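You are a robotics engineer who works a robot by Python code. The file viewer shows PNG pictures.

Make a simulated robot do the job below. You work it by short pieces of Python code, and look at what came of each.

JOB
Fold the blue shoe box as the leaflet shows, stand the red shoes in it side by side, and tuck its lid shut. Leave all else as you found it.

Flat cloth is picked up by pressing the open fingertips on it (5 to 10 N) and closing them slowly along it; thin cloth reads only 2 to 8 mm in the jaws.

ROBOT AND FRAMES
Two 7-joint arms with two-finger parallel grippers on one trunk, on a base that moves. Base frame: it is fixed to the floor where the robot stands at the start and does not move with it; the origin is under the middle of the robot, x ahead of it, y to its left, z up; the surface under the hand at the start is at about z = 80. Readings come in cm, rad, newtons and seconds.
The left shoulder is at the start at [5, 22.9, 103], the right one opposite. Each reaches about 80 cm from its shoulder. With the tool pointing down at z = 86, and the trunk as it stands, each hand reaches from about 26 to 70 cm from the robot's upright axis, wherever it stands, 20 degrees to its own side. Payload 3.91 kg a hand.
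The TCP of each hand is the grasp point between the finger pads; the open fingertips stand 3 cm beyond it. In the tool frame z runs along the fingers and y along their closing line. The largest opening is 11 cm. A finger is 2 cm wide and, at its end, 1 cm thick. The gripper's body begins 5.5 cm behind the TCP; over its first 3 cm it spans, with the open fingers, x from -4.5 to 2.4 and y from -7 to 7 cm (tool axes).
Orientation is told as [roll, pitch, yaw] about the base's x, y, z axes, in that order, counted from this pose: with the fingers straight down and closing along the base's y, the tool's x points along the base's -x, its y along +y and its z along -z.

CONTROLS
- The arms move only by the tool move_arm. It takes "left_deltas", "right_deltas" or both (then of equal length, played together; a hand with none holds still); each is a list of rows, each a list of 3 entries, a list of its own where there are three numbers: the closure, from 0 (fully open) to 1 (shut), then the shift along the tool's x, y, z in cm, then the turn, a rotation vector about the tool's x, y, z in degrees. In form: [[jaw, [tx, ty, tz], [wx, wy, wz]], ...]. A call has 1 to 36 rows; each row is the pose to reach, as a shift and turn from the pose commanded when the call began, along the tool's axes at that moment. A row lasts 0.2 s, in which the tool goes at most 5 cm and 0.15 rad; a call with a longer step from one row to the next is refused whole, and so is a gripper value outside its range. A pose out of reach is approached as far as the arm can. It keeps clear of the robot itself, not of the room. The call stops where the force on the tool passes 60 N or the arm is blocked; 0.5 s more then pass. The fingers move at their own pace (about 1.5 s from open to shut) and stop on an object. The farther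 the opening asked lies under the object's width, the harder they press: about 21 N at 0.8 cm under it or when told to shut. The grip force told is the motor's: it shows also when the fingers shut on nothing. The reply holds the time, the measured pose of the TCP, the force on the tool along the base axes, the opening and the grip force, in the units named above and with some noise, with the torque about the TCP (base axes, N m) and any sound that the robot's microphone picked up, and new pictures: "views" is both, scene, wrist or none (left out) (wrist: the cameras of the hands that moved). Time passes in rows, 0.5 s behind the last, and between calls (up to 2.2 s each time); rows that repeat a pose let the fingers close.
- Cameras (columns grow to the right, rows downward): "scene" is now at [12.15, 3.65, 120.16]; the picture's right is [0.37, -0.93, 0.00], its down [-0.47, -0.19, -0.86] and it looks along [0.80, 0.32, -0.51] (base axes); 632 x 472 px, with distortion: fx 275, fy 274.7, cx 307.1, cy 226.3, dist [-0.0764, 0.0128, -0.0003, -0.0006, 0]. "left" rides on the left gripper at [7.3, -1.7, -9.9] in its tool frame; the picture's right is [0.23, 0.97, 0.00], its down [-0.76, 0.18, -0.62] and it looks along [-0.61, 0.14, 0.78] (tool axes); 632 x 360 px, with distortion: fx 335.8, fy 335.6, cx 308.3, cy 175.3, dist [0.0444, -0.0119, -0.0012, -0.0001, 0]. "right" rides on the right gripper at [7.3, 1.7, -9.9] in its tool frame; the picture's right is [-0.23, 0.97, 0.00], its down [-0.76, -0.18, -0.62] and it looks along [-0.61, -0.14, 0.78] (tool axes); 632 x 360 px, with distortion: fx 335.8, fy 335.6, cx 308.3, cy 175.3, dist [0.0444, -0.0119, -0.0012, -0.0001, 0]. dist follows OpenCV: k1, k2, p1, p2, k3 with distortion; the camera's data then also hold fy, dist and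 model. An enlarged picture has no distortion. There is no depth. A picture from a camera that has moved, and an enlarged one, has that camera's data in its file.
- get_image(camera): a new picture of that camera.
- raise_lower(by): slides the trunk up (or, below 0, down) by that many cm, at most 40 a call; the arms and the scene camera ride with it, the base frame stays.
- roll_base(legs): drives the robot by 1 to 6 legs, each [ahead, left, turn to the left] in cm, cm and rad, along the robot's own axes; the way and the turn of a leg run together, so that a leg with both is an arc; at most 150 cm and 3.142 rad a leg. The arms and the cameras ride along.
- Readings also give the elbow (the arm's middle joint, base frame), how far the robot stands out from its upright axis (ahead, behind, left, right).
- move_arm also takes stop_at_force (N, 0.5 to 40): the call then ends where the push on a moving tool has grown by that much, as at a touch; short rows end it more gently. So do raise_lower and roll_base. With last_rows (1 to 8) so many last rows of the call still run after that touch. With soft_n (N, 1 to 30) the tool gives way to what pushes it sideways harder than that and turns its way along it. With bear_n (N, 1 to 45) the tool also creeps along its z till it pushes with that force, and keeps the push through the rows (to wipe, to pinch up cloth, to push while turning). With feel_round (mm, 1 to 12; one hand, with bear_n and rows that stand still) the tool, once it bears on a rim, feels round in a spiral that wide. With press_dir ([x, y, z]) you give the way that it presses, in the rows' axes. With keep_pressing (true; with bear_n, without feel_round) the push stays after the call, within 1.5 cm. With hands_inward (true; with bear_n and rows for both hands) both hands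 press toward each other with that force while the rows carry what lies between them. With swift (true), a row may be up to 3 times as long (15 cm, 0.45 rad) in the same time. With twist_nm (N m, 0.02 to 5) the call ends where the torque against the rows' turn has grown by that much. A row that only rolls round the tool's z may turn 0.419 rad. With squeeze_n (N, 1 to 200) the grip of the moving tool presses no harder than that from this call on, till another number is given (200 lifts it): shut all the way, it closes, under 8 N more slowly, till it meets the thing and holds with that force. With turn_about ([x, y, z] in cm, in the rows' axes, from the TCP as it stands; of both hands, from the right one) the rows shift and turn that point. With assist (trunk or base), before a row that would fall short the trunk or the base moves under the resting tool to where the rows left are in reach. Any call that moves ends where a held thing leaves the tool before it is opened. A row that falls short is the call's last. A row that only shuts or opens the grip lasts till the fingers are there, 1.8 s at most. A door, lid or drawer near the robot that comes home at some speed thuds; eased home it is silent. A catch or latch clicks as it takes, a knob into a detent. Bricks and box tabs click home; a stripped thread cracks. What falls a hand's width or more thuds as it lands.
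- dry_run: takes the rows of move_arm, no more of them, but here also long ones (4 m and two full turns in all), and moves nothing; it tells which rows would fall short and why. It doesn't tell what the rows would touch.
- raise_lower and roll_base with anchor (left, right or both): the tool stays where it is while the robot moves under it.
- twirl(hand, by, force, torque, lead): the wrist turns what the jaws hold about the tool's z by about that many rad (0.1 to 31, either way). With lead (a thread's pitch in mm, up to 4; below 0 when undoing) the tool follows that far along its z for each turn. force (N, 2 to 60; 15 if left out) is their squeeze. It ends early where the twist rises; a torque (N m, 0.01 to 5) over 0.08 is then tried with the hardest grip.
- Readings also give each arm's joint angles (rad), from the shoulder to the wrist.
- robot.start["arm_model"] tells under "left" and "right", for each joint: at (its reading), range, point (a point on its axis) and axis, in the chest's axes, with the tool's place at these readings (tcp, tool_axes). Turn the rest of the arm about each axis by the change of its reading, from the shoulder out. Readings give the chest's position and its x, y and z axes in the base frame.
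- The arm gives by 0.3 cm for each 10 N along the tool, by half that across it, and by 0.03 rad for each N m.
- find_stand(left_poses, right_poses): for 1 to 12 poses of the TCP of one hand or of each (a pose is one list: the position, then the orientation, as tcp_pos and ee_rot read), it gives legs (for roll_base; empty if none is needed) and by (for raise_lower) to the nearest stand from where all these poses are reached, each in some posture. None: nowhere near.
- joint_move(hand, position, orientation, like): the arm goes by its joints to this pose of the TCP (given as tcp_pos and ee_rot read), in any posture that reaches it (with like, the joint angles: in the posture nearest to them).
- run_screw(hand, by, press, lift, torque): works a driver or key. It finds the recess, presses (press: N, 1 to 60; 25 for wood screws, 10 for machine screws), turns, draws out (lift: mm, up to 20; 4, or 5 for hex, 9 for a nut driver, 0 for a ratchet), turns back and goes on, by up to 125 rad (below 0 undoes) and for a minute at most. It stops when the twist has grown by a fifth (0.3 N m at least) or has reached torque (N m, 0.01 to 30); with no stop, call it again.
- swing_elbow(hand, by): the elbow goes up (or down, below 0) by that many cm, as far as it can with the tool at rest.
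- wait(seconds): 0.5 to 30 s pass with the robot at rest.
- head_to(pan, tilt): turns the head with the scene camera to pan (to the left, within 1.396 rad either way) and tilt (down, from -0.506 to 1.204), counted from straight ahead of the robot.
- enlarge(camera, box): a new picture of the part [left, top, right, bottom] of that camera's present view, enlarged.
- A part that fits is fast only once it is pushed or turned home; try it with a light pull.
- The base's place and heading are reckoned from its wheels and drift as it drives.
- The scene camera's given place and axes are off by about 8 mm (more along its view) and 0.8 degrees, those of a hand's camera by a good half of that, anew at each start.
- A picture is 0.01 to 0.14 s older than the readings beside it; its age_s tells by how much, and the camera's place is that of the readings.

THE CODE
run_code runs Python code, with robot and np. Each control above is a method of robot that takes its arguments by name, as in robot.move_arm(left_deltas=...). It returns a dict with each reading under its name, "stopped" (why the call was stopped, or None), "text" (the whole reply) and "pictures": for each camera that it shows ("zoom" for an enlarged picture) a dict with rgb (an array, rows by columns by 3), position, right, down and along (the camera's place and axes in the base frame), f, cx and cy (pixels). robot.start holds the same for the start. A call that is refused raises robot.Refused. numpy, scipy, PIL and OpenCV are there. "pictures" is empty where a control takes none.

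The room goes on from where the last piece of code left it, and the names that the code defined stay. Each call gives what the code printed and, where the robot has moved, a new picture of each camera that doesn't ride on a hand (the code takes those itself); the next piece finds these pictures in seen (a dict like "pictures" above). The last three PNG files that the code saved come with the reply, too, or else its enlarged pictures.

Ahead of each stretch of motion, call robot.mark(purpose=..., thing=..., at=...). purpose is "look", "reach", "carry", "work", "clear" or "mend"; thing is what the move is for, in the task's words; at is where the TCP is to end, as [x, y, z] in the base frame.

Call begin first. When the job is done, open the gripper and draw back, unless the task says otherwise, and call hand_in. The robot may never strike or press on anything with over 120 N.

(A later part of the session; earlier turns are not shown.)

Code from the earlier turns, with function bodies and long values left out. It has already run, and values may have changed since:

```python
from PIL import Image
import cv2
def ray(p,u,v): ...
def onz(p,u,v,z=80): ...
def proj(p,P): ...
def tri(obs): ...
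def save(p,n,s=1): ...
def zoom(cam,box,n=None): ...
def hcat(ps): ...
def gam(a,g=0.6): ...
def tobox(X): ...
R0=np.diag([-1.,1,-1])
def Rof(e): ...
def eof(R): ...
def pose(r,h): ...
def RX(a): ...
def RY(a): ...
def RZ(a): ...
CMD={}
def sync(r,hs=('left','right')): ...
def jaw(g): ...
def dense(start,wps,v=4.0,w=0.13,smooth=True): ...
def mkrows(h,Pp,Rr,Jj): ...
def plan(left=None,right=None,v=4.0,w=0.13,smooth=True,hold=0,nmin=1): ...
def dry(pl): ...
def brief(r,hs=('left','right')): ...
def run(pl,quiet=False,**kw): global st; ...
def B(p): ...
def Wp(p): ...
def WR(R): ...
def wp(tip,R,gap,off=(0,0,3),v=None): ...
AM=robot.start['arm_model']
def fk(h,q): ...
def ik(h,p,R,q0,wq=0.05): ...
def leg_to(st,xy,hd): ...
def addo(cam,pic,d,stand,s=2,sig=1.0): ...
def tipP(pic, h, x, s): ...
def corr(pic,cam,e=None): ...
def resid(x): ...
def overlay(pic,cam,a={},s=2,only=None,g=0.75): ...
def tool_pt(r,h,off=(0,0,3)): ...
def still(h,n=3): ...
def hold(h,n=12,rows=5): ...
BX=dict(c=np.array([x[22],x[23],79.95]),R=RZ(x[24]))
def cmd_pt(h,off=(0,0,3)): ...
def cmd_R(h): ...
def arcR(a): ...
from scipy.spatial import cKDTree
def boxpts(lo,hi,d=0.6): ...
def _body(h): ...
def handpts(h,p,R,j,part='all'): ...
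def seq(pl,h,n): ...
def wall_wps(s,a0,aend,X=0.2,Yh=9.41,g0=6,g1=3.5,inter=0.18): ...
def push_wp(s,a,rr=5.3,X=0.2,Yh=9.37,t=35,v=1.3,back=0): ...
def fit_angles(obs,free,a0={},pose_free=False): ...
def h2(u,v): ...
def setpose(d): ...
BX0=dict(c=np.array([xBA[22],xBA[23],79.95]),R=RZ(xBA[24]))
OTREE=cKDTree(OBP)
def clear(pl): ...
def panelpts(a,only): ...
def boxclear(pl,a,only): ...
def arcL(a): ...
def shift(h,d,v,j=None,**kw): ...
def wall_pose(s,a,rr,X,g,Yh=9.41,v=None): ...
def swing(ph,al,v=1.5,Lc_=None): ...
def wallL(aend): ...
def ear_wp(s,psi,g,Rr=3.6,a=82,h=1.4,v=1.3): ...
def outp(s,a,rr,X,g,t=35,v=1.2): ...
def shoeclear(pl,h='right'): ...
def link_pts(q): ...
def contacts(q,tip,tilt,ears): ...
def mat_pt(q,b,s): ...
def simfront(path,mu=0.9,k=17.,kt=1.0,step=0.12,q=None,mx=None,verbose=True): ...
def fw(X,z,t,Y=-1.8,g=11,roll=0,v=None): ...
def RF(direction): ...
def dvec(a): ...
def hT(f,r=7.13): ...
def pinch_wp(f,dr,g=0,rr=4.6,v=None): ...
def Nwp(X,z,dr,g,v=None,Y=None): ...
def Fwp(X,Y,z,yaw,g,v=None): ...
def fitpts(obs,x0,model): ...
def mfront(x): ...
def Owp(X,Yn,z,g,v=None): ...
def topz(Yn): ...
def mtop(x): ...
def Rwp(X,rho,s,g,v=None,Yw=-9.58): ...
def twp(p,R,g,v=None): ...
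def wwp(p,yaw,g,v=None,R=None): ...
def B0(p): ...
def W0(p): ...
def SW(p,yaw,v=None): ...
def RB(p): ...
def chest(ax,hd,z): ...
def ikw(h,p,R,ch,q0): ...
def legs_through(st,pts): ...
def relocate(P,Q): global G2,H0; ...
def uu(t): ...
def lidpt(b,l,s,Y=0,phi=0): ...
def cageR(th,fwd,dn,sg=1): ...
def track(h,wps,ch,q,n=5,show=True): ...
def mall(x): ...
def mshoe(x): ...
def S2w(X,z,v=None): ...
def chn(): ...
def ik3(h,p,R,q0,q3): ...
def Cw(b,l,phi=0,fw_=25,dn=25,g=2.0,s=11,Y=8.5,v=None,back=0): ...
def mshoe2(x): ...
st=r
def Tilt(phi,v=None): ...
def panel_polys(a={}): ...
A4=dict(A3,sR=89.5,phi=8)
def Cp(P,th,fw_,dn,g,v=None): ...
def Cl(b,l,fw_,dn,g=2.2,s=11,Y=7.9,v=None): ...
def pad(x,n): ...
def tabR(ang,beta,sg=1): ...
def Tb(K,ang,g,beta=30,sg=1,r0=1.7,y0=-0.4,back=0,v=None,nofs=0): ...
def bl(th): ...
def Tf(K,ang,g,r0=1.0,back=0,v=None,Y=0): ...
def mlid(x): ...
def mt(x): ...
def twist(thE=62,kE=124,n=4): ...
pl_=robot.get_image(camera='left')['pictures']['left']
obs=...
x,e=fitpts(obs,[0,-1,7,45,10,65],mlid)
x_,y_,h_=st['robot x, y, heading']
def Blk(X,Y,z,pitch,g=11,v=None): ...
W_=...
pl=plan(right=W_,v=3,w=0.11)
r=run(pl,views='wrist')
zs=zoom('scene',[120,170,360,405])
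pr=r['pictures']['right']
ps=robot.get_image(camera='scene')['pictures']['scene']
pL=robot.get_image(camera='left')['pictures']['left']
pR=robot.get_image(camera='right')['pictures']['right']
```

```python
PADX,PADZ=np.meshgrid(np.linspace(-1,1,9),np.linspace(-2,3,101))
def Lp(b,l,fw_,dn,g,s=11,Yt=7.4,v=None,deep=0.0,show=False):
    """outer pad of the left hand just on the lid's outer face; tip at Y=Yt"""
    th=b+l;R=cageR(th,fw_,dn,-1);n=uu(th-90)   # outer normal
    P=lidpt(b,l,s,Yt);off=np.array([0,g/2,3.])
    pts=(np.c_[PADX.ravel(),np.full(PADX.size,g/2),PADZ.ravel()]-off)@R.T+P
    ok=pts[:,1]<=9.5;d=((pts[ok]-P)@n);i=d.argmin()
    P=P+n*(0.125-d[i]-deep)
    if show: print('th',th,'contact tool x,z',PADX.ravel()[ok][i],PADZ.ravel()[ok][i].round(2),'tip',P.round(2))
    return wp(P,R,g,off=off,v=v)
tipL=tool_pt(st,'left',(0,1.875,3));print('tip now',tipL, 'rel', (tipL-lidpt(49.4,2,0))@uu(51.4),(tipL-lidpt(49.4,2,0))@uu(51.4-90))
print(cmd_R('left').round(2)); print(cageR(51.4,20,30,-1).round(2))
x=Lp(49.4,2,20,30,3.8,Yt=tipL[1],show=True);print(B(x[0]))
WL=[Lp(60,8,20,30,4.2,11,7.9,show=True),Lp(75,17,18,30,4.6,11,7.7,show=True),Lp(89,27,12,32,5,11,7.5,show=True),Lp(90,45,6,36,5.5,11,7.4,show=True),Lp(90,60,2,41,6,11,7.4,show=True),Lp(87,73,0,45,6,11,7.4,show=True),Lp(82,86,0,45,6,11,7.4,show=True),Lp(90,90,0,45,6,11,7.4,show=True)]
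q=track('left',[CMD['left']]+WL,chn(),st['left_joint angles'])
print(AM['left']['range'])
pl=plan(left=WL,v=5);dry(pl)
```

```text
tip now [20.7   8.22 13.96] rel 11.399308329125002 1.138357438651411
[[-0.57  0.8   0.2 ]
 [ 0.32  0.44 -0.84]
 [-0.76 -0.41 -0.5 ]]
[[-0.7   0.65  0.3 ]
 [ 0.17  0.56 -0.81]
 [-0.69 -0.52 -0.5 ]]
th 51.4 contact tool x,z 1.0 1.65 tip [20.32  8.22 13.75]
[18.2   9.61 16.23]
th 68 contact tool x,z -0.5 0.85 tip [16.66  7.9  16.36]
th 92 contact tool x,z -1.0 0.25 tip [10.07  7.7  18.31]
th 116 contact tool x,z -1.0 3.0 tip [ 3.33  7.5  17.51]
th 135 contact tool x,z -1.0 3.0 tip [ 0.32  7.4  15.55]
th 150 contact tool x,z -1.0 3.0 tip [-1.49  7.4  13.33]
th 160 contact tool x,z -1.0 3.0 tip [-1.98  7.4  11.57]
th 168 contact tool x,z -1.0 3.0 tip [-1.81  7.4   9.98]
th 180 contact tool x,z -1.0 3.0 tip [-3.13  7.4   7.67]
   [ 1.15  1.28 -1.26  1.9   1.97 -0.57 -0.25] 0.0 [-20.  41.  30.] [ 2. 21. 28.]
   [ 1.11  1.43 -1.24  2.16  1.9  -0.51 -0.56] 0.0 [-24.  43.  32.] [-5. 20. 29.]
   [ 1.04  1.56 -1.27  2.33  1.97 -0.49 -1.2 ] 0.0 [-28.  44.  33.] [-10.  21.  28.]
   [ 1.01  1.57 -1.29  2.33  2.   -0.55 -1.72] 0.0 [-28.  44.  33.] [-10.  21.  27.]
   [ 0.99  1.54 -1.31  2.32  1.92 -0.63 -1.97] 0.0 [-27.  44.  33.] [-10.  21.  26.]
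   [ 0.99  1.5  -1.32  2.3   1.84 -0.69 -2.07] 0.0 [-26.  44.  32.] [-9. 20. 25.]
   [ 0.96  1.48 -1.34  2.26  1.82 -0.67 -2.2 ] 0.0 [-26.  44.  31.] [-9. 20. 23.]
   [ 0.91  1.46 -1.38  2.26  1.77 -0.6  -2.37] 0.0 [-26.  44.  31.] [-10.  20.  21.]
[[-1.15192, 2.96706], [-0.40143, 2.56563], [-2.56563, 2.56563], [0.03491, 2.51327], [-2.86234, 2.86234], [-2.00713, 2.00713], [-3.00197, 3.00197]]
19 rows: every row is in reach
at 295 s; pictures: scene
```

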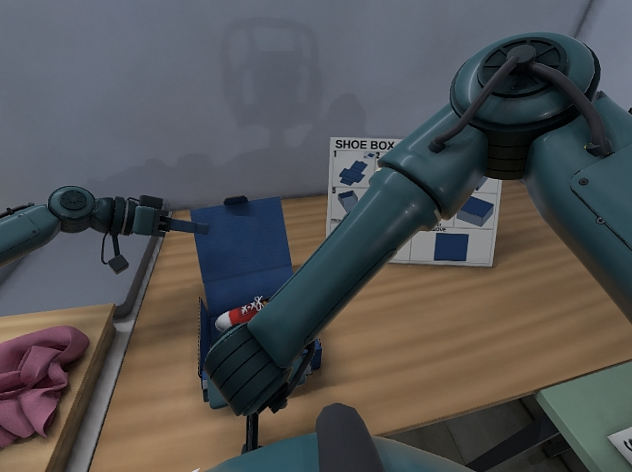

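```python
sync(st,('left',))
WR1=[Blk(-8.42,0.82,6.0,20)]
pl=plan(left=WL,right=WR1*1,v=5)
clear(pl)
print(list(panel_polys(A4).keys()))
for b,l in [(90,30),(90,45),(90,55),(90,60),(90,65),(90,70),(90,75),(90,80),(90,85),(82,86)]:
    A=dict(A4,b=b,l=l)
    ks=[k for k in panel_polys(A) if k in('lid','tuck','tab','back')]
    T=cKDTree(panelpts(A,ks))
    print(b,l,ks,'right',T.query(handpts('right',*WR1[0][:3]))[0].min().round(2), 'now',T.query(handpts('right',*CMD['right']))[0].min().round(2))
print('right elbow',B(np.array(st['right_elbow'])) if 'right_elbow' in st else [k for k in st if 'elbow' in k])
boxclear({'left':pl['left']},A4,[k for k in panel_polys(A4) if k not in('lid','tuck','tab','back')])
```

```text
hand-hand [17.5 16.4 15.5 14.1 12.7 11.3  9.6  8.2  7.3  7.   6.6  6.3  5.9  5.4  5.1  5.5  5.9  6.4  4.6] 
lowest L,R [2.72 3.99] left to neighbour 2.5
['base', 'slotL', 'sL', 'eL', 'slotR', 'sR', 'eR', 'f', 't', 'tslot', 'i', 'b', 'l', 'k']
Traceback (most recent call last):
  File "code156", line 10, in <module>
    T=cKDTree(panelpts(A,ks))
              ~~~~~~~~^^^^^^
  File "code34", line 24, in panelpts
    return np.vstack(L)@BX['R'].T+BX['c']
           ~~~~~~~~~^^^
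ValueError: need at least one array to concatenate
at 295 s; pictures: none, as the robot has not moved
```

```python
for b,l in [(90,30),(90,45),(90,55),(90,60),(90,65),(90,70),(90,75),(90,80),(90,85),(82,86)]:
    A=dict(A4,b=b,l=l)
    T=cKDTree(panelpts(A,['l','k']))
    print(b,l,'right',T.query(handpts('right',*WR1[0][:3]))[0].min().round(2), 'now',T.query(handpts('right',*CMD['right']))[0].min().round(2))
print([ (k,B(np.array(st[k]))) for k in st if 'elbow' in k])
boxclear({'left':pl['left']},A4,['sL','f','t'])
print([round(OTREE.query(handpts('left',*w[:3]))[0].min(),1) for w in WL])
for w in WL[-3:]:
    P_=handpts('left',*w[:3]);d,i=OTREE.query(P_);j=d.argmin();print(B0(P_[j]),B0(OTREE.data[i[j]]),(P_[j]-w[0])@w[1])
```

```text
90 30 right 7.62 now 7.99
90 45 right 3.68 now 4.05
90 55 right 1.86 now 1.74
90 60 right 2.28 now 1.14
90 65 right 2.78 now 1.85
90 70 right 3.49 now 2.39
90 75 right 3.07 now 3.12
90 80 right 2.45 now 2.76
90 85 right 1.84 now 2.2
82 86 right 3.38 now 3.46
[('left_elbow', array([-9.13, 44.04, 27.51])), ('right_elbow', array([-13.37, -22.11,  43.74]))]
left to ['sL', 'f', 't'] [11.4 10.8 10.6 10.5 10.2  9.6  8.9  8.   7.1  6.3  5.4  4.5  3.6  2.9  2.4  2.   1.8  2.   1.8]
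[np.float64(5.7), np.float64(5.2), np.float64(3.1), np.float64(2.6), np.float64(3.1), np.float64(4.1), np.float64(4.0), np.float64(3.6)]
[-0.56 19.52 15.37] [-1.88 22.17 12.5 ] [ 10.    -3.7  -11.35]
[-1.07 19.47 15.34] [-1.88 22.17 12.5 ] [  8.43  -3.7  -12.45]
[-1.79 18.97 14.25] [-1.88 22.17 12.5 ] [  7.9  -3.7 -13. ]
at 295 s; pictures: none, as the robot has not moved
```

```python
WL=[Lp(60,8,20,30,4.2,11,7.9),Lp(75,17,18,32,4.6,11,7.7),Lp(88,28,12,36,5,11,7.5),Lp(90,47,6,40,5.5,11,7.4)]
pL_=plan(left=WL,v=5);n=len(pL_['left'][0])
pR_=plan(right=WR1,v=2,nmin=5)
pl={'left':pL_['left'],'right':pad(pR_['right'],n)}
clear(pl);dry(pl)
robot.mark(purpose='work',thing='lid of the blue shoe box: fold it over the box',at=[float(v) for v in WL[-1][0]])
r=run(pl)
ps=robot.get_image(camera='scene')['pictures']['scene']
pL=robot.get_image(camera='left')['pictures']['left']
pR=robot.get_image(camera='right')['pictures']['right']
A5=dict(A4,b=90,l=47)
Image.fromarray(overlay(ps,'scene',A5,s=2)).save('s.png')
Image.fromarray(overlay(pL,'left',A5,s=2)).save('l.png')
Image.fromarray(overlay(pR,'right',A5,s=2)).save('r.png')
```

```text
hand-hand [17.6 16.4 15.6 14.2 12.9 11.6 10.2  8.9  8.   7.5  7.2  6.7  6.3  5.9] 
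lowest L,R [10.72  4.2 ] left to neighbour 3.5
14 rows: every row is in reach
left: box [-2.   10.85 15.51] rot [  45.44  -24.75 -151.54] F [0.56 0.37 1.8 ] gap 5.55 grip 0.5 q [ 0.99  1.55 -1.24  2.35  1.88 -0.62 -1.64]
right: box [-10.5    0.78   8.41] rot [ -0.   -20.23   0.47] F [-1.46  0.42 -1.  ] gap 10.99 grip 0.1 q [ 1.98 -0.19 -2.07  2.05 -1.83  1.01 -1.11]
t 297.9 stopped: None ["left joints allow a turn about the tool's z of: [1.222, -4.538]", "right joints allow a turn about the tool's z of: [4.712, -1.92]", 'stops so far: 1']
at 298 s; pictures: scene, s.png, l.png, r.png
```

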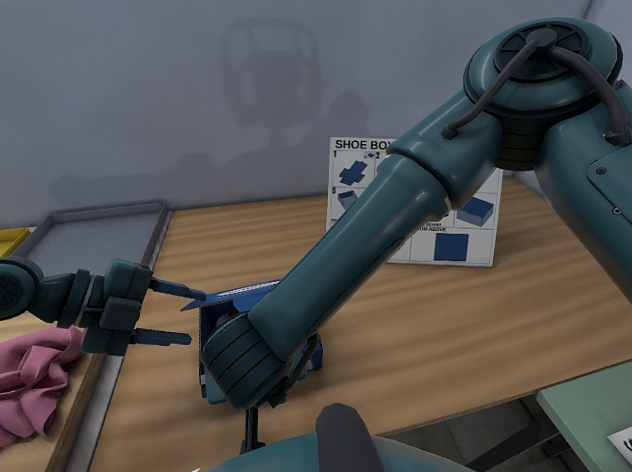

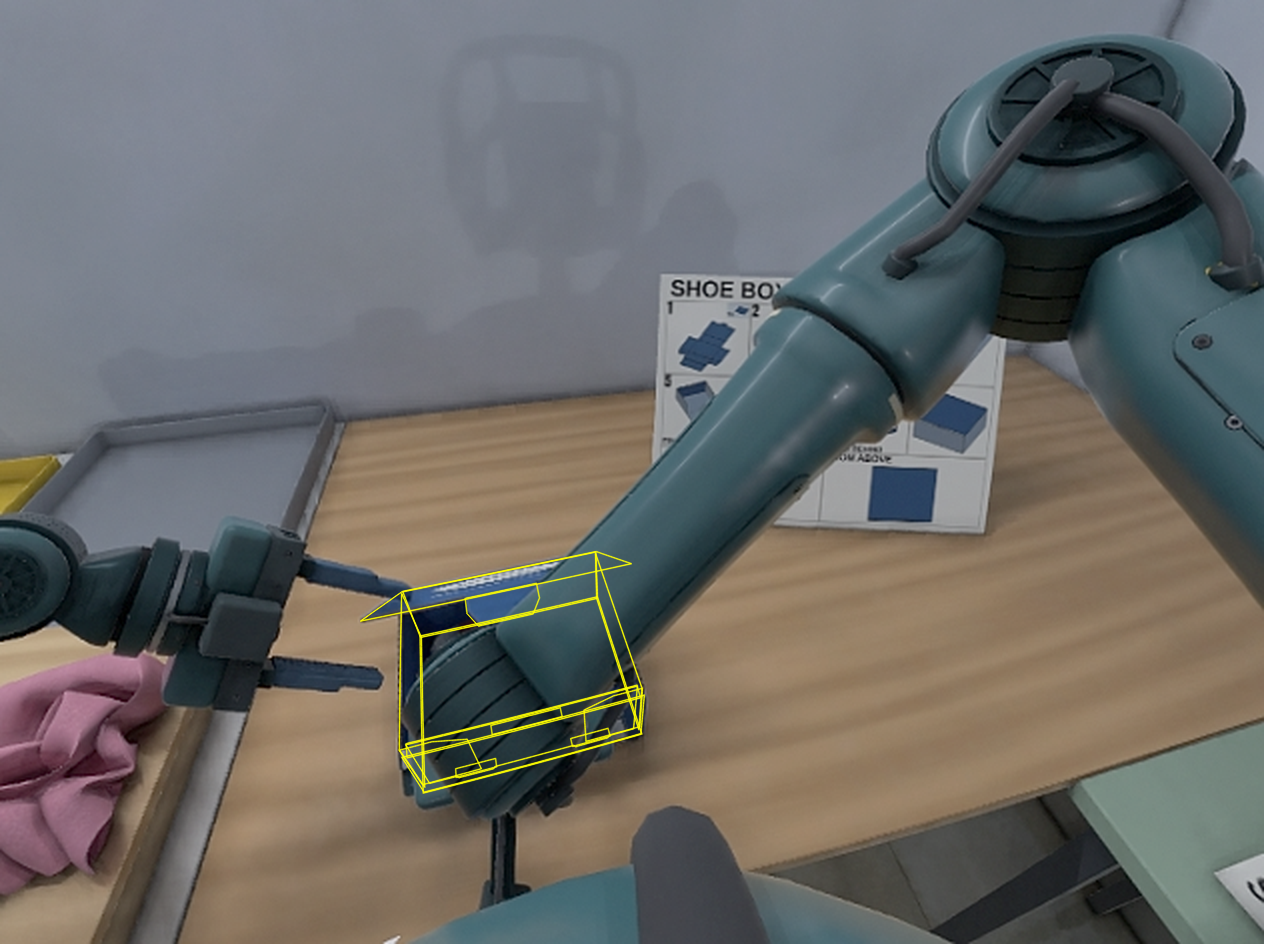

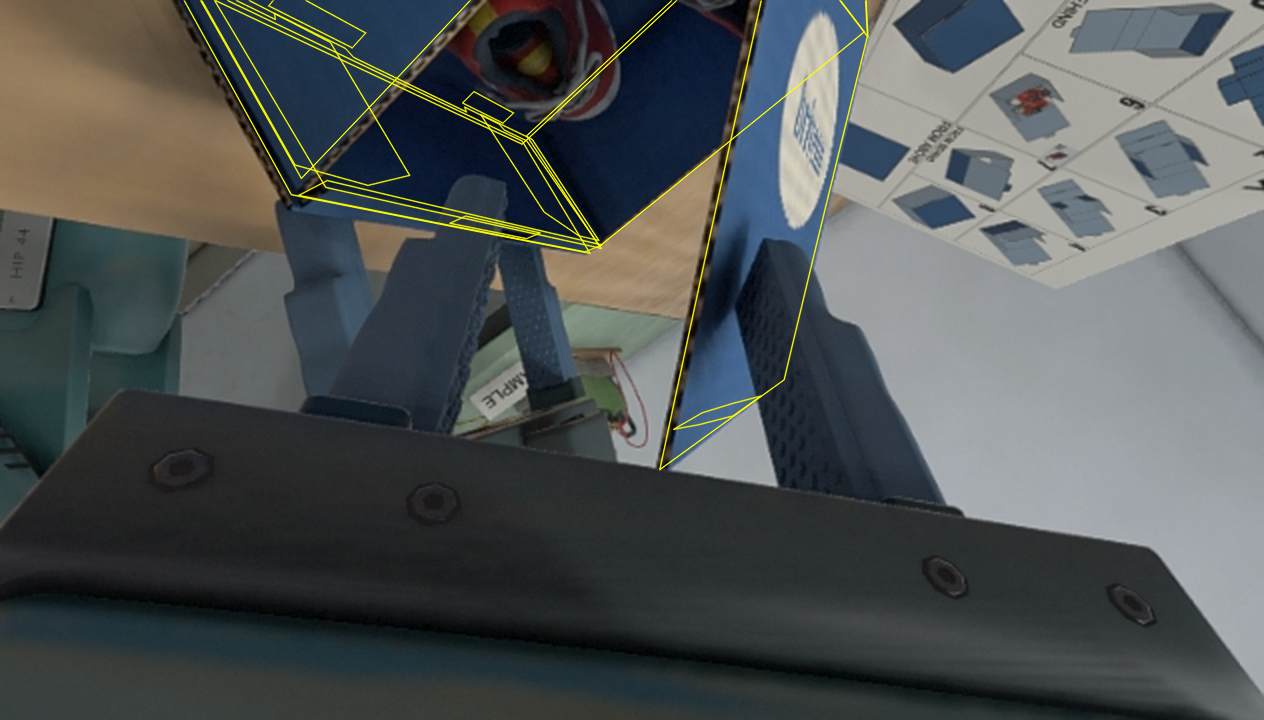

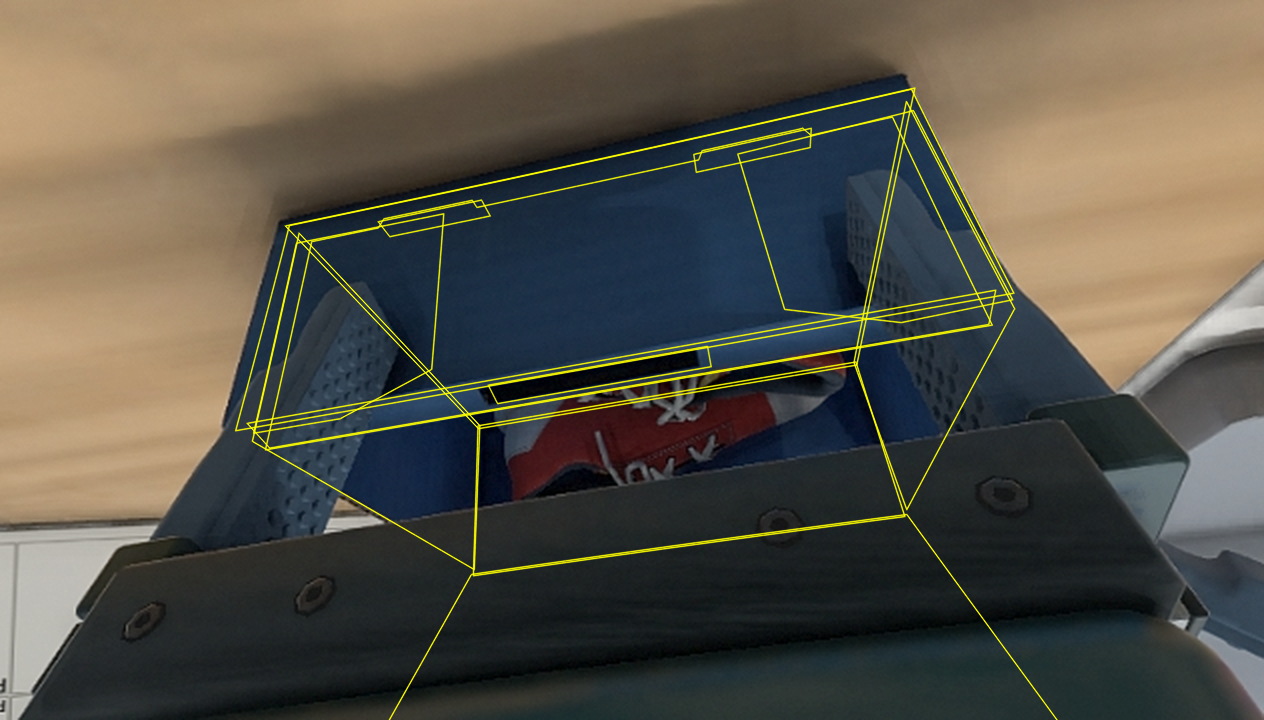

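```python
zR=zoom('right',[90,20,530,270]);Image.fromarray(cv2.resize(gam(zR['rgb'],0.55),None,fx=2,fy=2,interpolation=cv2.INTER_CUBIC)).save('zr.png')
zL=zoom('left',[70,0,450,240]);Image.fromarray(cv2.resize(gam(zL['rgb'],0.6),None,fx=2,fy=2,interpolation=cv2.INTER_CUBIC)).save('zl.png')
zS=zoom('scene',[165,255,345,410]);Image.fromarray(cv2.resize(gam(zS['rgb'],0.6),None,fx=2,fy=2,interpolation=cv2.INTER_CUBIC)).save('zs.png')
print(zR['rgb'].shape,zL['rgb'].shape,zS['rgb'].shape)
```

```text
(357, 632, 3) (357, 632, 3) (472, 632, 3)
at 298 s; pictures: zr.png, zl.png, zs.png
```

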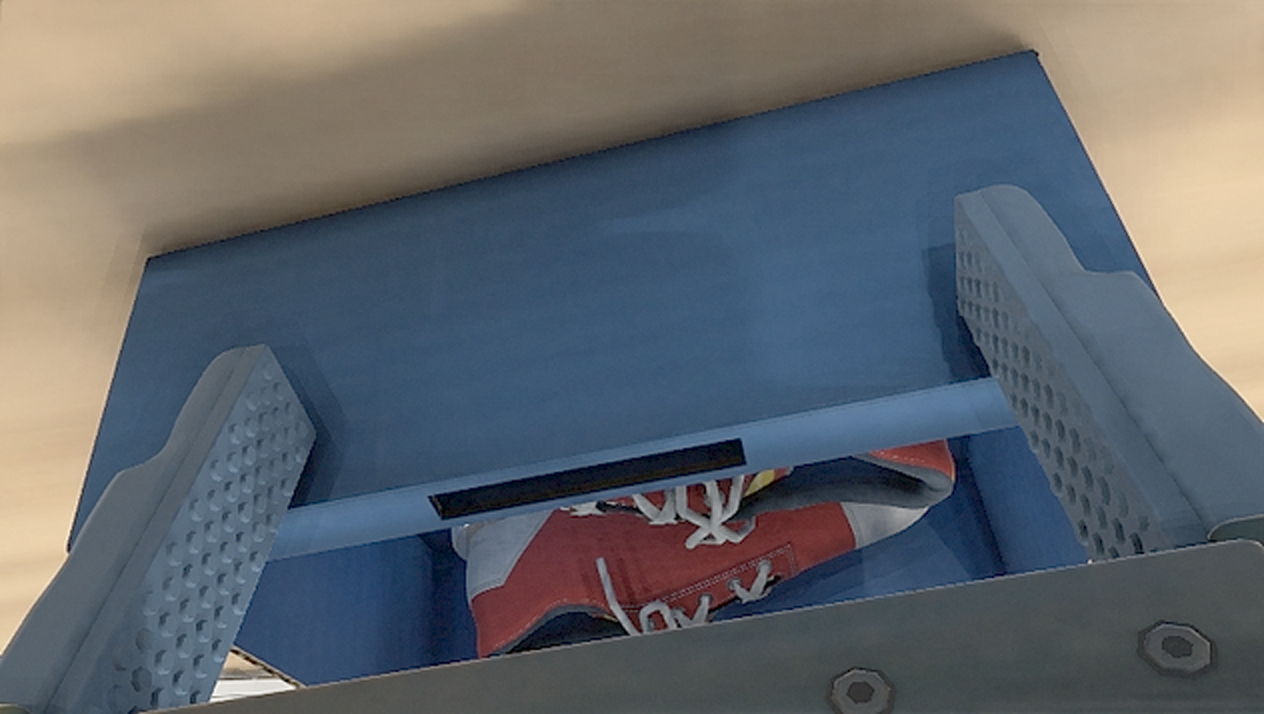

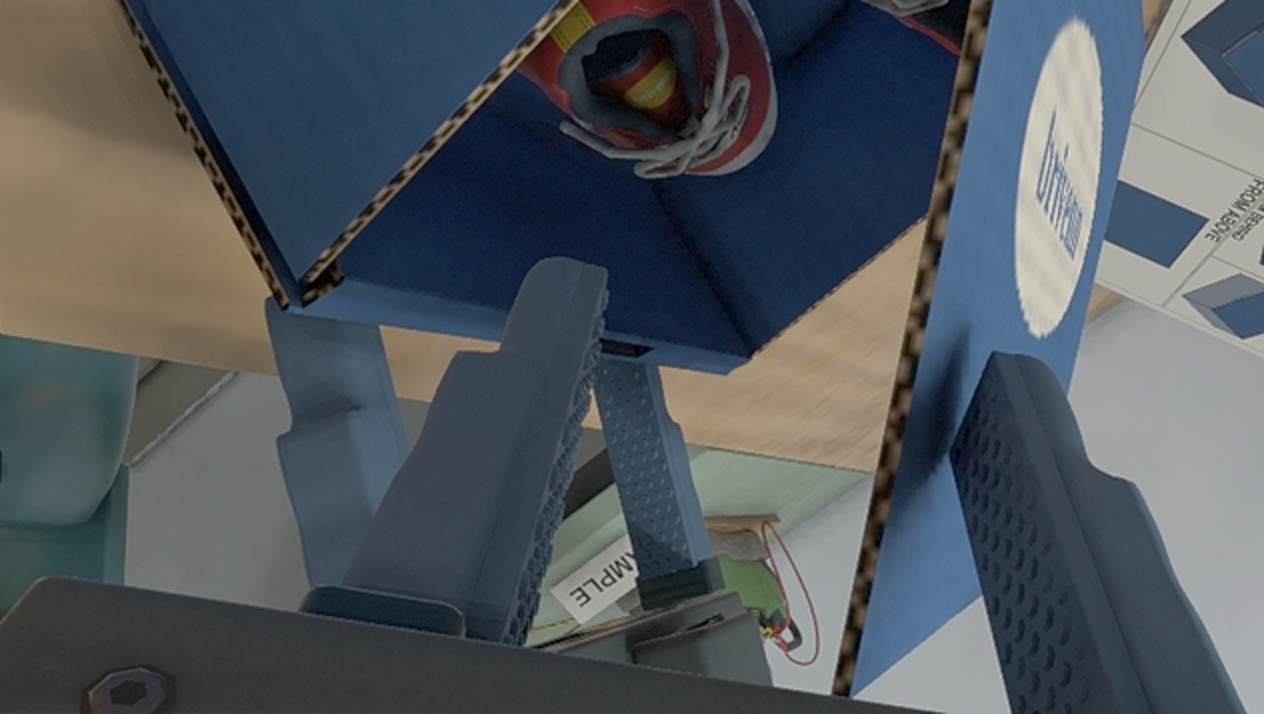

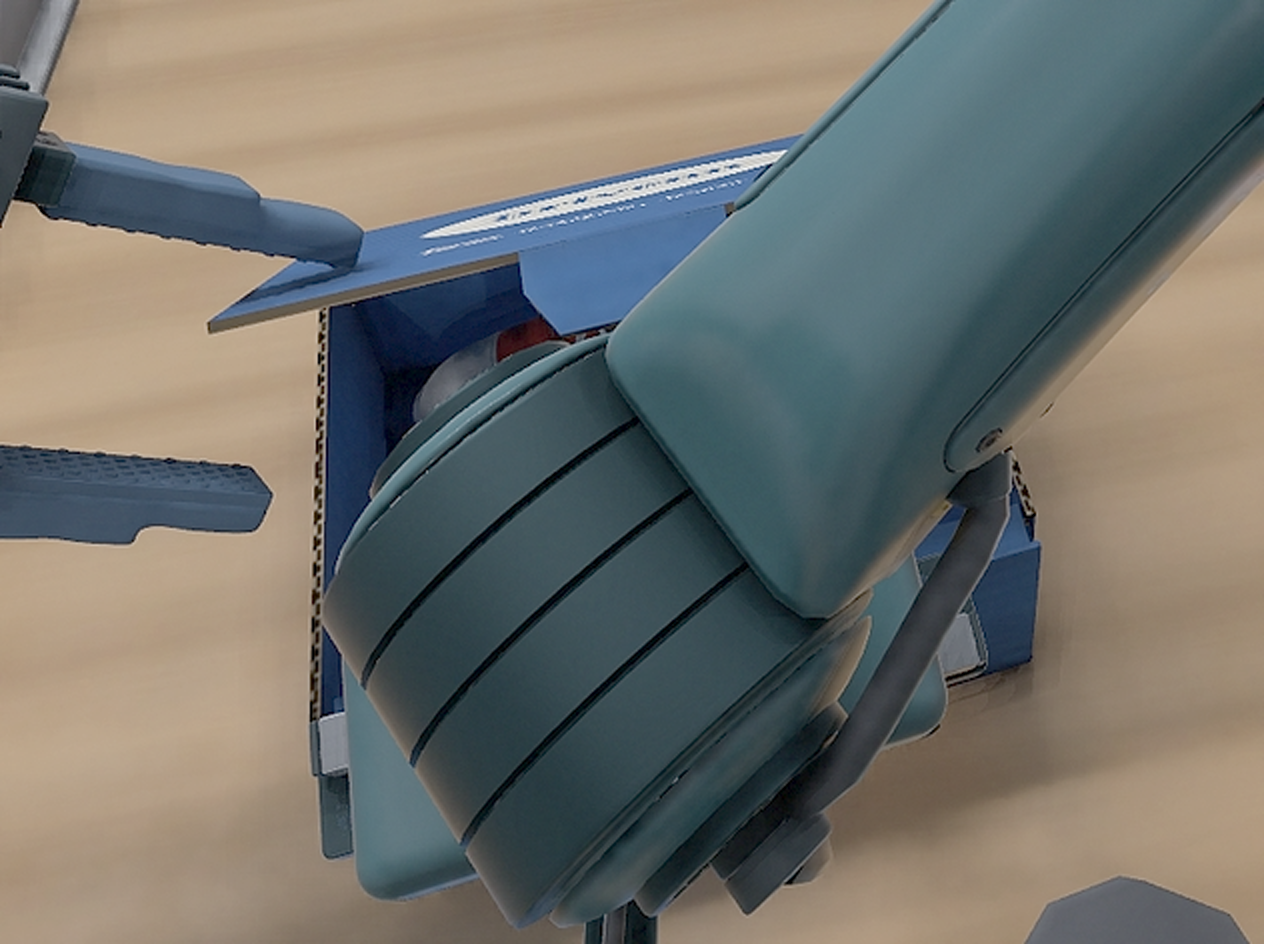

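```python
def mall(x):
    """dx,dy,yaw,b,l,k,f,t"""
    M=mlid(x[:6]);M.update(mtop([x[0],x[1],x[2],x[6],x[7]]));return M
oR=[(zR,'right',k,h2(*uv)) for k,uv in dict(bl=(1034,50),br=(147,258),tr=(67,547),s1=(741,437),s2=(745,463),s3=(428,495),s4=(442,520)).items()]
oS=[(zS,'scene',k,h2(*uv)) for k,uv in dict(br=(1032,659),tr=(1041,543),Llo=(207,321),Lli=(212,334),Klo=(518,253),Tlo=(560,335),Kro=(724,205)).items()]
oL=[(zL,'left',k,h2(*uv)) for k,uv in dict(tl=(286,310),tr=(724,375),ir=(752,358)).items()]
print(fitpts(oR,[0,0,0,89,78],mtop))
print(fitpts(oL,[0,0,0],lambda x:mtop([*x,89.5,75.4])))
print(fitpts(oS,[0,0,47,60],lambda x:mall([x[0],x[1],0,90,x[2],x[3],89.5,75.4])))
print(fitpts(oR+oS+oL,[0,0,0,47,60,89,76],lambda x:mall([x[0],x[1],x[2],90,x[3],x[4],x[5],x[6]])))
print(tool_pt(st,'right',(-1,5.5,3)),tool_pt(st,'right',(-1,-5.5,3)))
```

```text
(array([-0.14, -0.08,  1.05, 87.49, 85.75]), array([ 1.2,  0. , -0.3,  0.9, -1.2,  1.6,  1. ,  0.6,  1.8, -0.2, -1.4,  1.3, -0.8, -0.5]))
(array([-0.34, -0.19,  0.96]), array([-1.1, -1. ,  2.8,  0.8,  1.2,  4.1]))
(array([-0.1 , -0.12, 47.08, 58.63]), array([-0.8,  1.9, -1.2, -0.9,  1.4, -0.1, -0.3, -1.2,  0.8, -0.3, -1.3,  0.4,  1.2,  1. ]))
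(array([-0.15, -0.1 ,  0.93, 46.71, 60.91, 87.97, 88.64]), array([ 1.2,  0.3, -0.8,  0.4, -0.7,  2. ,  1.2,  1.5,  1.7, -0.4, -0.9,  1.8, -0.3, -1. ,  0.3, -0.3,  1.1,  0.2,  1.3,  1.2, -0.3,  0.1,  1.2, -1. ,  0.1,
       -0. ,  1.4, -1. , -3.4, -1.6,  2.1,  0.6, -0.4,  1.2]))
[-8.57  6.3   5.94] [-8.48 -4.7   5.94]
at 298 s; pictures: none, as the robot has not moved
```

```python
setpose([-0.15,-0.1,0.93])
A5=dict(A4,b=90,l=46.7,k=60,f=88,t=87,i=95)
def rel(b,l,P):
    d=P-lidpt(b,l,0);return np.round([d@uu(b+l),P[1],d@uu(b+l-90)],2)
g=5.5
for x in (-1,0,1): print(x,rel(90,46.7,tool_pt(st,'left',(x,g/2,3))),rel(90,46.7,cmd_pt('left',(x,g/2,3))))
s0,Y0,_=rel(90,46.7,cmd_pt('left',(0,g/2,3)))
WL=[Lp(90,60,2,43,5.5,s0,Y0,show=True),Lp(89,71,0,45,5.5,s0,Y0,show=True),Lp(84,82,0,45,5.5,s0,Y0,show=True),Lp(81,88.5,0,45,5.5,s0,Y0,show=True)]
pl=plan(left=WL,v=3.5,hold=1);clear(pl);dry(pl);boxclear(pl,A5,['sL','f','t'])
def tabtip(b,l,k): return lidpt(b,l,15.4)+2.16*uu(b+l+k)
print(tabtip(81,88.5,60),tabtip(81,92.5,60))
```

```text
box at [65.83  8.03 79.95] -6.072036945704363
-1 [11.86  6.93  0.16] [11.68  7.07  0.24]
0 [10.98  7.35  0.41] [10.8   7.5   0.49]
1 [10.11  7.77  0.66] [9.93 7.92 0.74]
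th 150 contact tool x,z -1.0 3.0 tip [-1.31  7.5  13.25]
th 160 contact tool x,z -1.0 3.0 tip [-2.05  7.5  11.51]
th 166 contact tool x,z -1.0 3.0 tip [-1.77  7.5  10.35]
th 169.5 contact tool x,z -1.0 3.0 tip [-1.55  7.5   9.63]
hand-hand [5.5 5.3 5.3 5.5 6.1] 
lowest L,R [4.98 5.32] left to neighbour 3.6
6 rows: every row is in reach
left to ['sL', 'f', 't'] [3.1 2.6 2.1 1.6 1.7]
[-7.51  0.    8.62] [-7.56  0.    7.46]
at 298 s; pictures: scene
```

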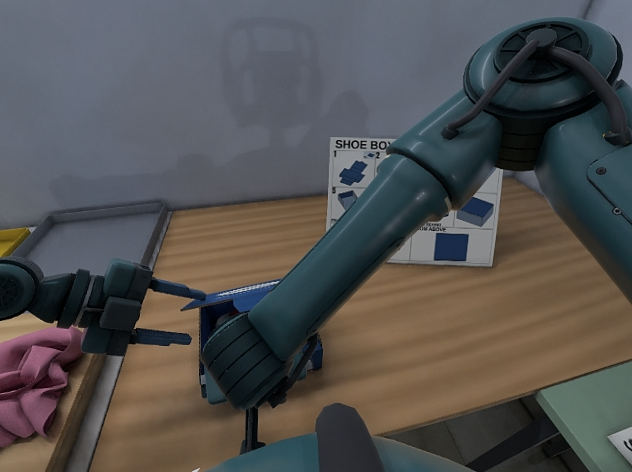

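```python
pl=plan(left=WL,v=2.8,hold=0)
robot.mark(purpose='work',thing='lid of the blue shoe box: bring its tab over the slot',at=[float(v) for v in WL[-1][0]])
r=run(pl);brief(r,('right',))
def look3():
    global zR,zL,zS
    zR=zoom('right',[90,20,530,270]);Image.fromarray(cv2.resize(gam(zR['rgb'],0.55),None,fx=2,fy=2,interpolation=cv2.INTER_CUBIC)).save('zr.png')
    zL=zoom('left',[70,0,450,240]);Image.fromarray(cv2.resize(gam(zL['rgb'],0.6),None,fx=2,fy=2,interpolation=cv2.INTER_CUBIC)).save('zl.png')
    zS=zoom('scene',[165,255,345,410]);Image.fromarray(cv2.resize(gam(zS['rgb'],0.6),None,fx=2,fy=2,interpolation=cv2.INTER_CUBIC)).save('zs.png')
look3()
```

```text
left: box [-2.   11.39  9.95] rot [  44.92   -5.33 -174.71] F [0.03 0.71 0.8 ] gap 5.58 grip 0.1 q [ 0.9   1.47 -1.28  2.28  1.79 -0.65 -2.18]
t 299.4 stopped: None ["left joints allow a turn about the tool's z of: [0.698, -5.061]", 'stops so far: 1']
right: box [-10.33   1.03   8.42] rot [ -0.   -20.34  -0.4 ] F [-0.26 -0.43  0.7 ] gap 10.99 grip 0.1 q [ 1.98 -0.19 -2.07  2.05 -1.83  1.01 -1.11]
t 299.4 stopped: None ["left joints allow a turn about the tool's z of: [0.698, -5.061]", 'stops so far: 1']
at 299 s; pictures: scene, zr.png, zl.png, zs.png
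```

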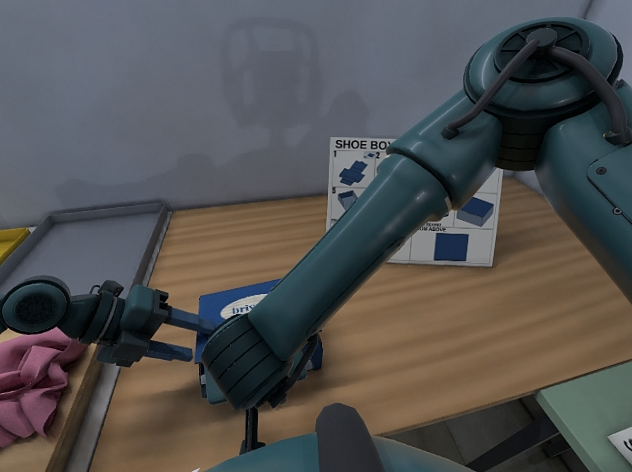

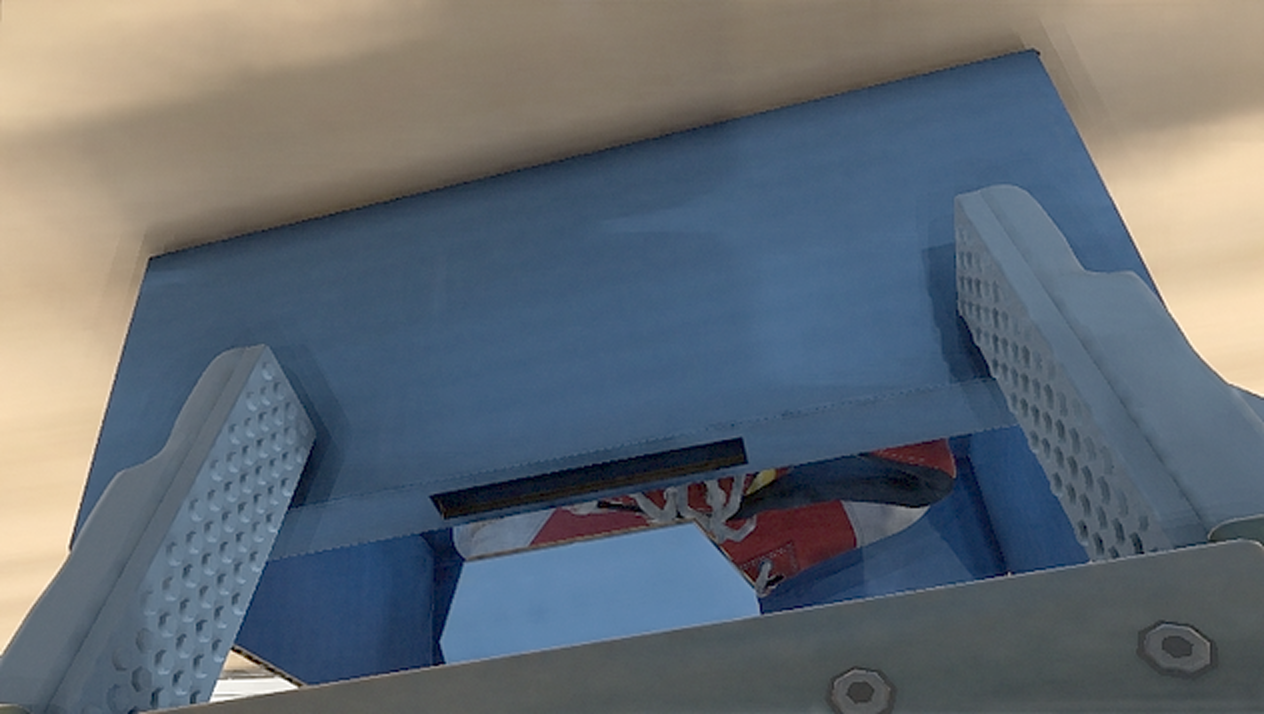

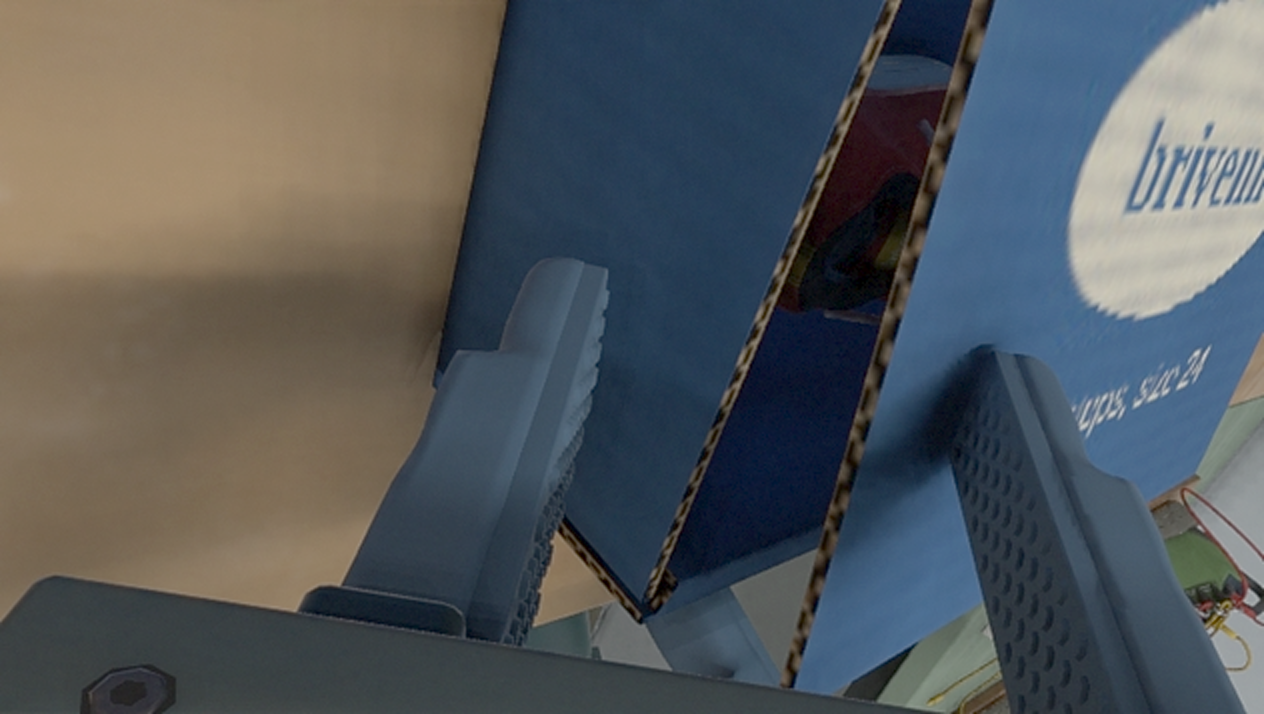

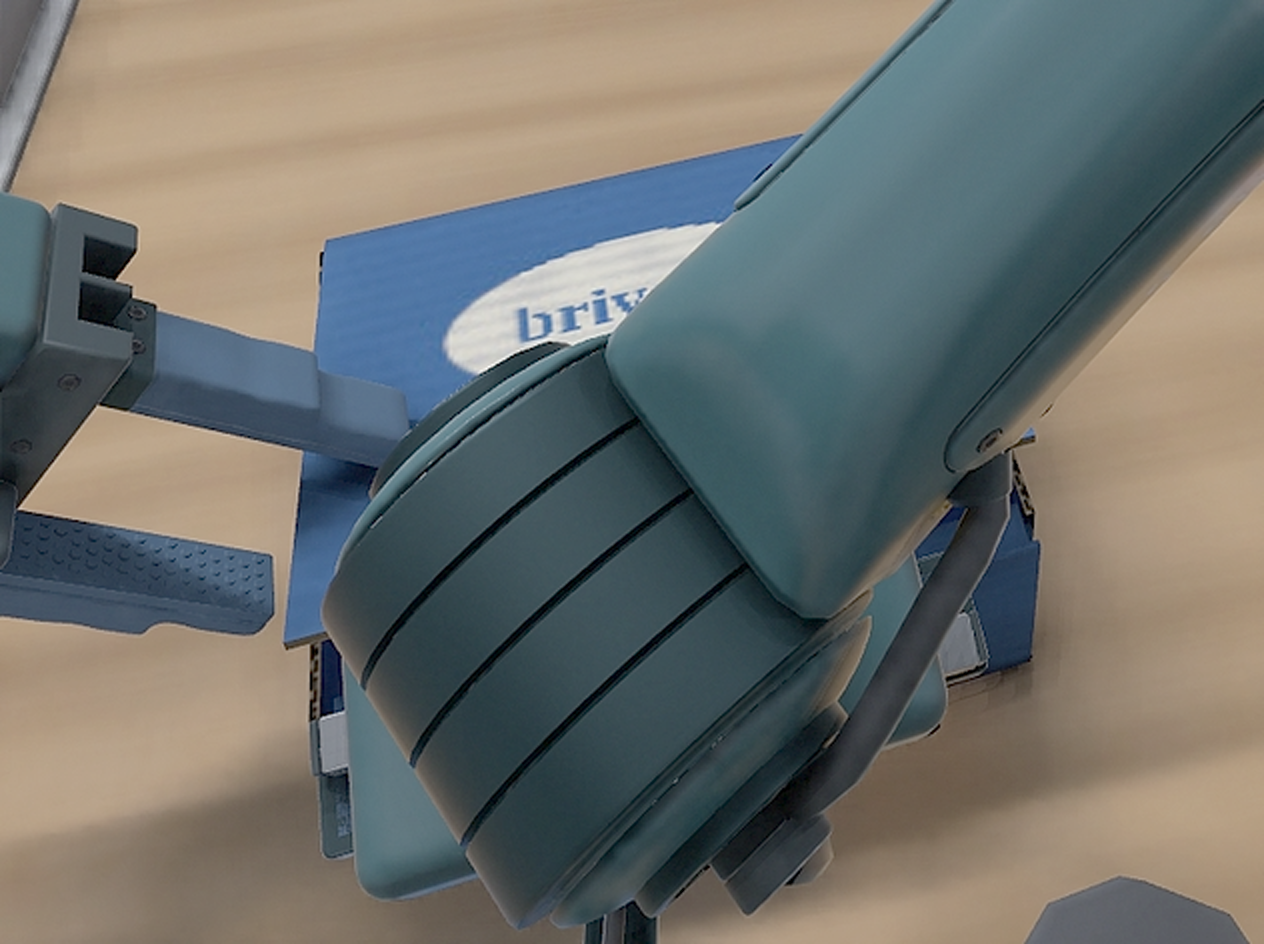

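```python
oR=[(zR,'right',k,h2(*uv)) for k,uv in dict(bl=(1035,50),br=(149,258),tr=(69,547),s1=(743,437),s2=(747,463),s3=(430,495),s4=(444,520),Tlo=(693,522),Tro=(465,563)).items()]
oS=[(zS,'scene',k,h2(*uv)) for k,uv in dict(br=(1031,659),tr=(1040,543),hl=(326,240),Llo=(284,643),Lli=(287,650),Lro=(1033,436),Lri=(1034,442)).items()]
oL=[(zL,'left',k,h2(*uv)) for k,uv in dict(tl=(640,624),Lro=(1197,476)).items()]
x,res=fitpts(oR+oS+oL,[0,0,0,81,88,60,88,87],mall);print(x,res)
M=mall(x);print({k:M[k].round(2) for k in ['Tlo','Tro','Tli','s1','s2','s3','s4','Klm']})
print(fitpts(oS,[0,0,81,88],lambda x:mall([x[0],x[1],0,x[2],x[3],60,88,87])))
print(rel(x[3],x[4],tool_pt(st,'left',(0,g/2,3))),tool_pt(st,'left',(0,g/2,3)),cmd_pt('left',(0,g/2,3)))
Aq=dict(A5,b=x[3],l=x[4],k=x[5])
Image.fromarray(overlay(zR,'right',Aq,only=['k','l','tslot','t','f'],g=.55)).save('zr.png')
Image.fromarray(overlay(zL,'left',Aq,only=['k','l','tslot','t','f','sL','b'],g=.55)).save('zl.png')
Image.fromarray(overlay(zS,'scene',Aq,only=['k','l','tslot','t','f','sL','b'],g=.55)).save('zs.png')
```

```text
[ 0.03  0.   -0.03 89.38 79.09 65.27 88.1  87.43] [ 0.9  0.2 -0.9  0.5 -0.1  2.   0.7  1.6  1.3 -0.  -0.9  1.9 -0.3 -0.6  3.4 -0.4 -1.1 -0.2  0.5 -0.7  1.2 -0.5  1.1  0.3  1.8 -0.4  1.6 -0.4  1.7 -1.1  1.3
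 -0.7 -4.1  1.7 -1.3  0.9]
{'Tlo': array([-8.48,  1.88,  8.96]), 'Tro': array([-8.48, -1.86,  8.96]), 'Tli': array([-8.28,  1.88,  8.81]), 's1': array([-7.93,  2.71,  7.39]), 's2': array([-7.25,  2.71,  7.44]), 's3': array([-7.93, -2.71,  7.39]), 's4': array([-7.26, -2.71,  7.44]), 'Klm': array([-7.1 ,  2.5 , 10.62])}
(array([ 0.02,  0.08, 88.98, 79.7 ]), array([-0.6, -0.1,  0.1,  0.3, -0.3,  0.2,  0.4,  0.3,  0.2,  0.3,  0.1, -0.6, -0.2, -0.2]))
[9.85 7.34 0.26] [-1.64  7.34  9.77] [-1.55  7.5   9.63]
at 299 s; pictures: zr.png, zl.png, zs.png
```

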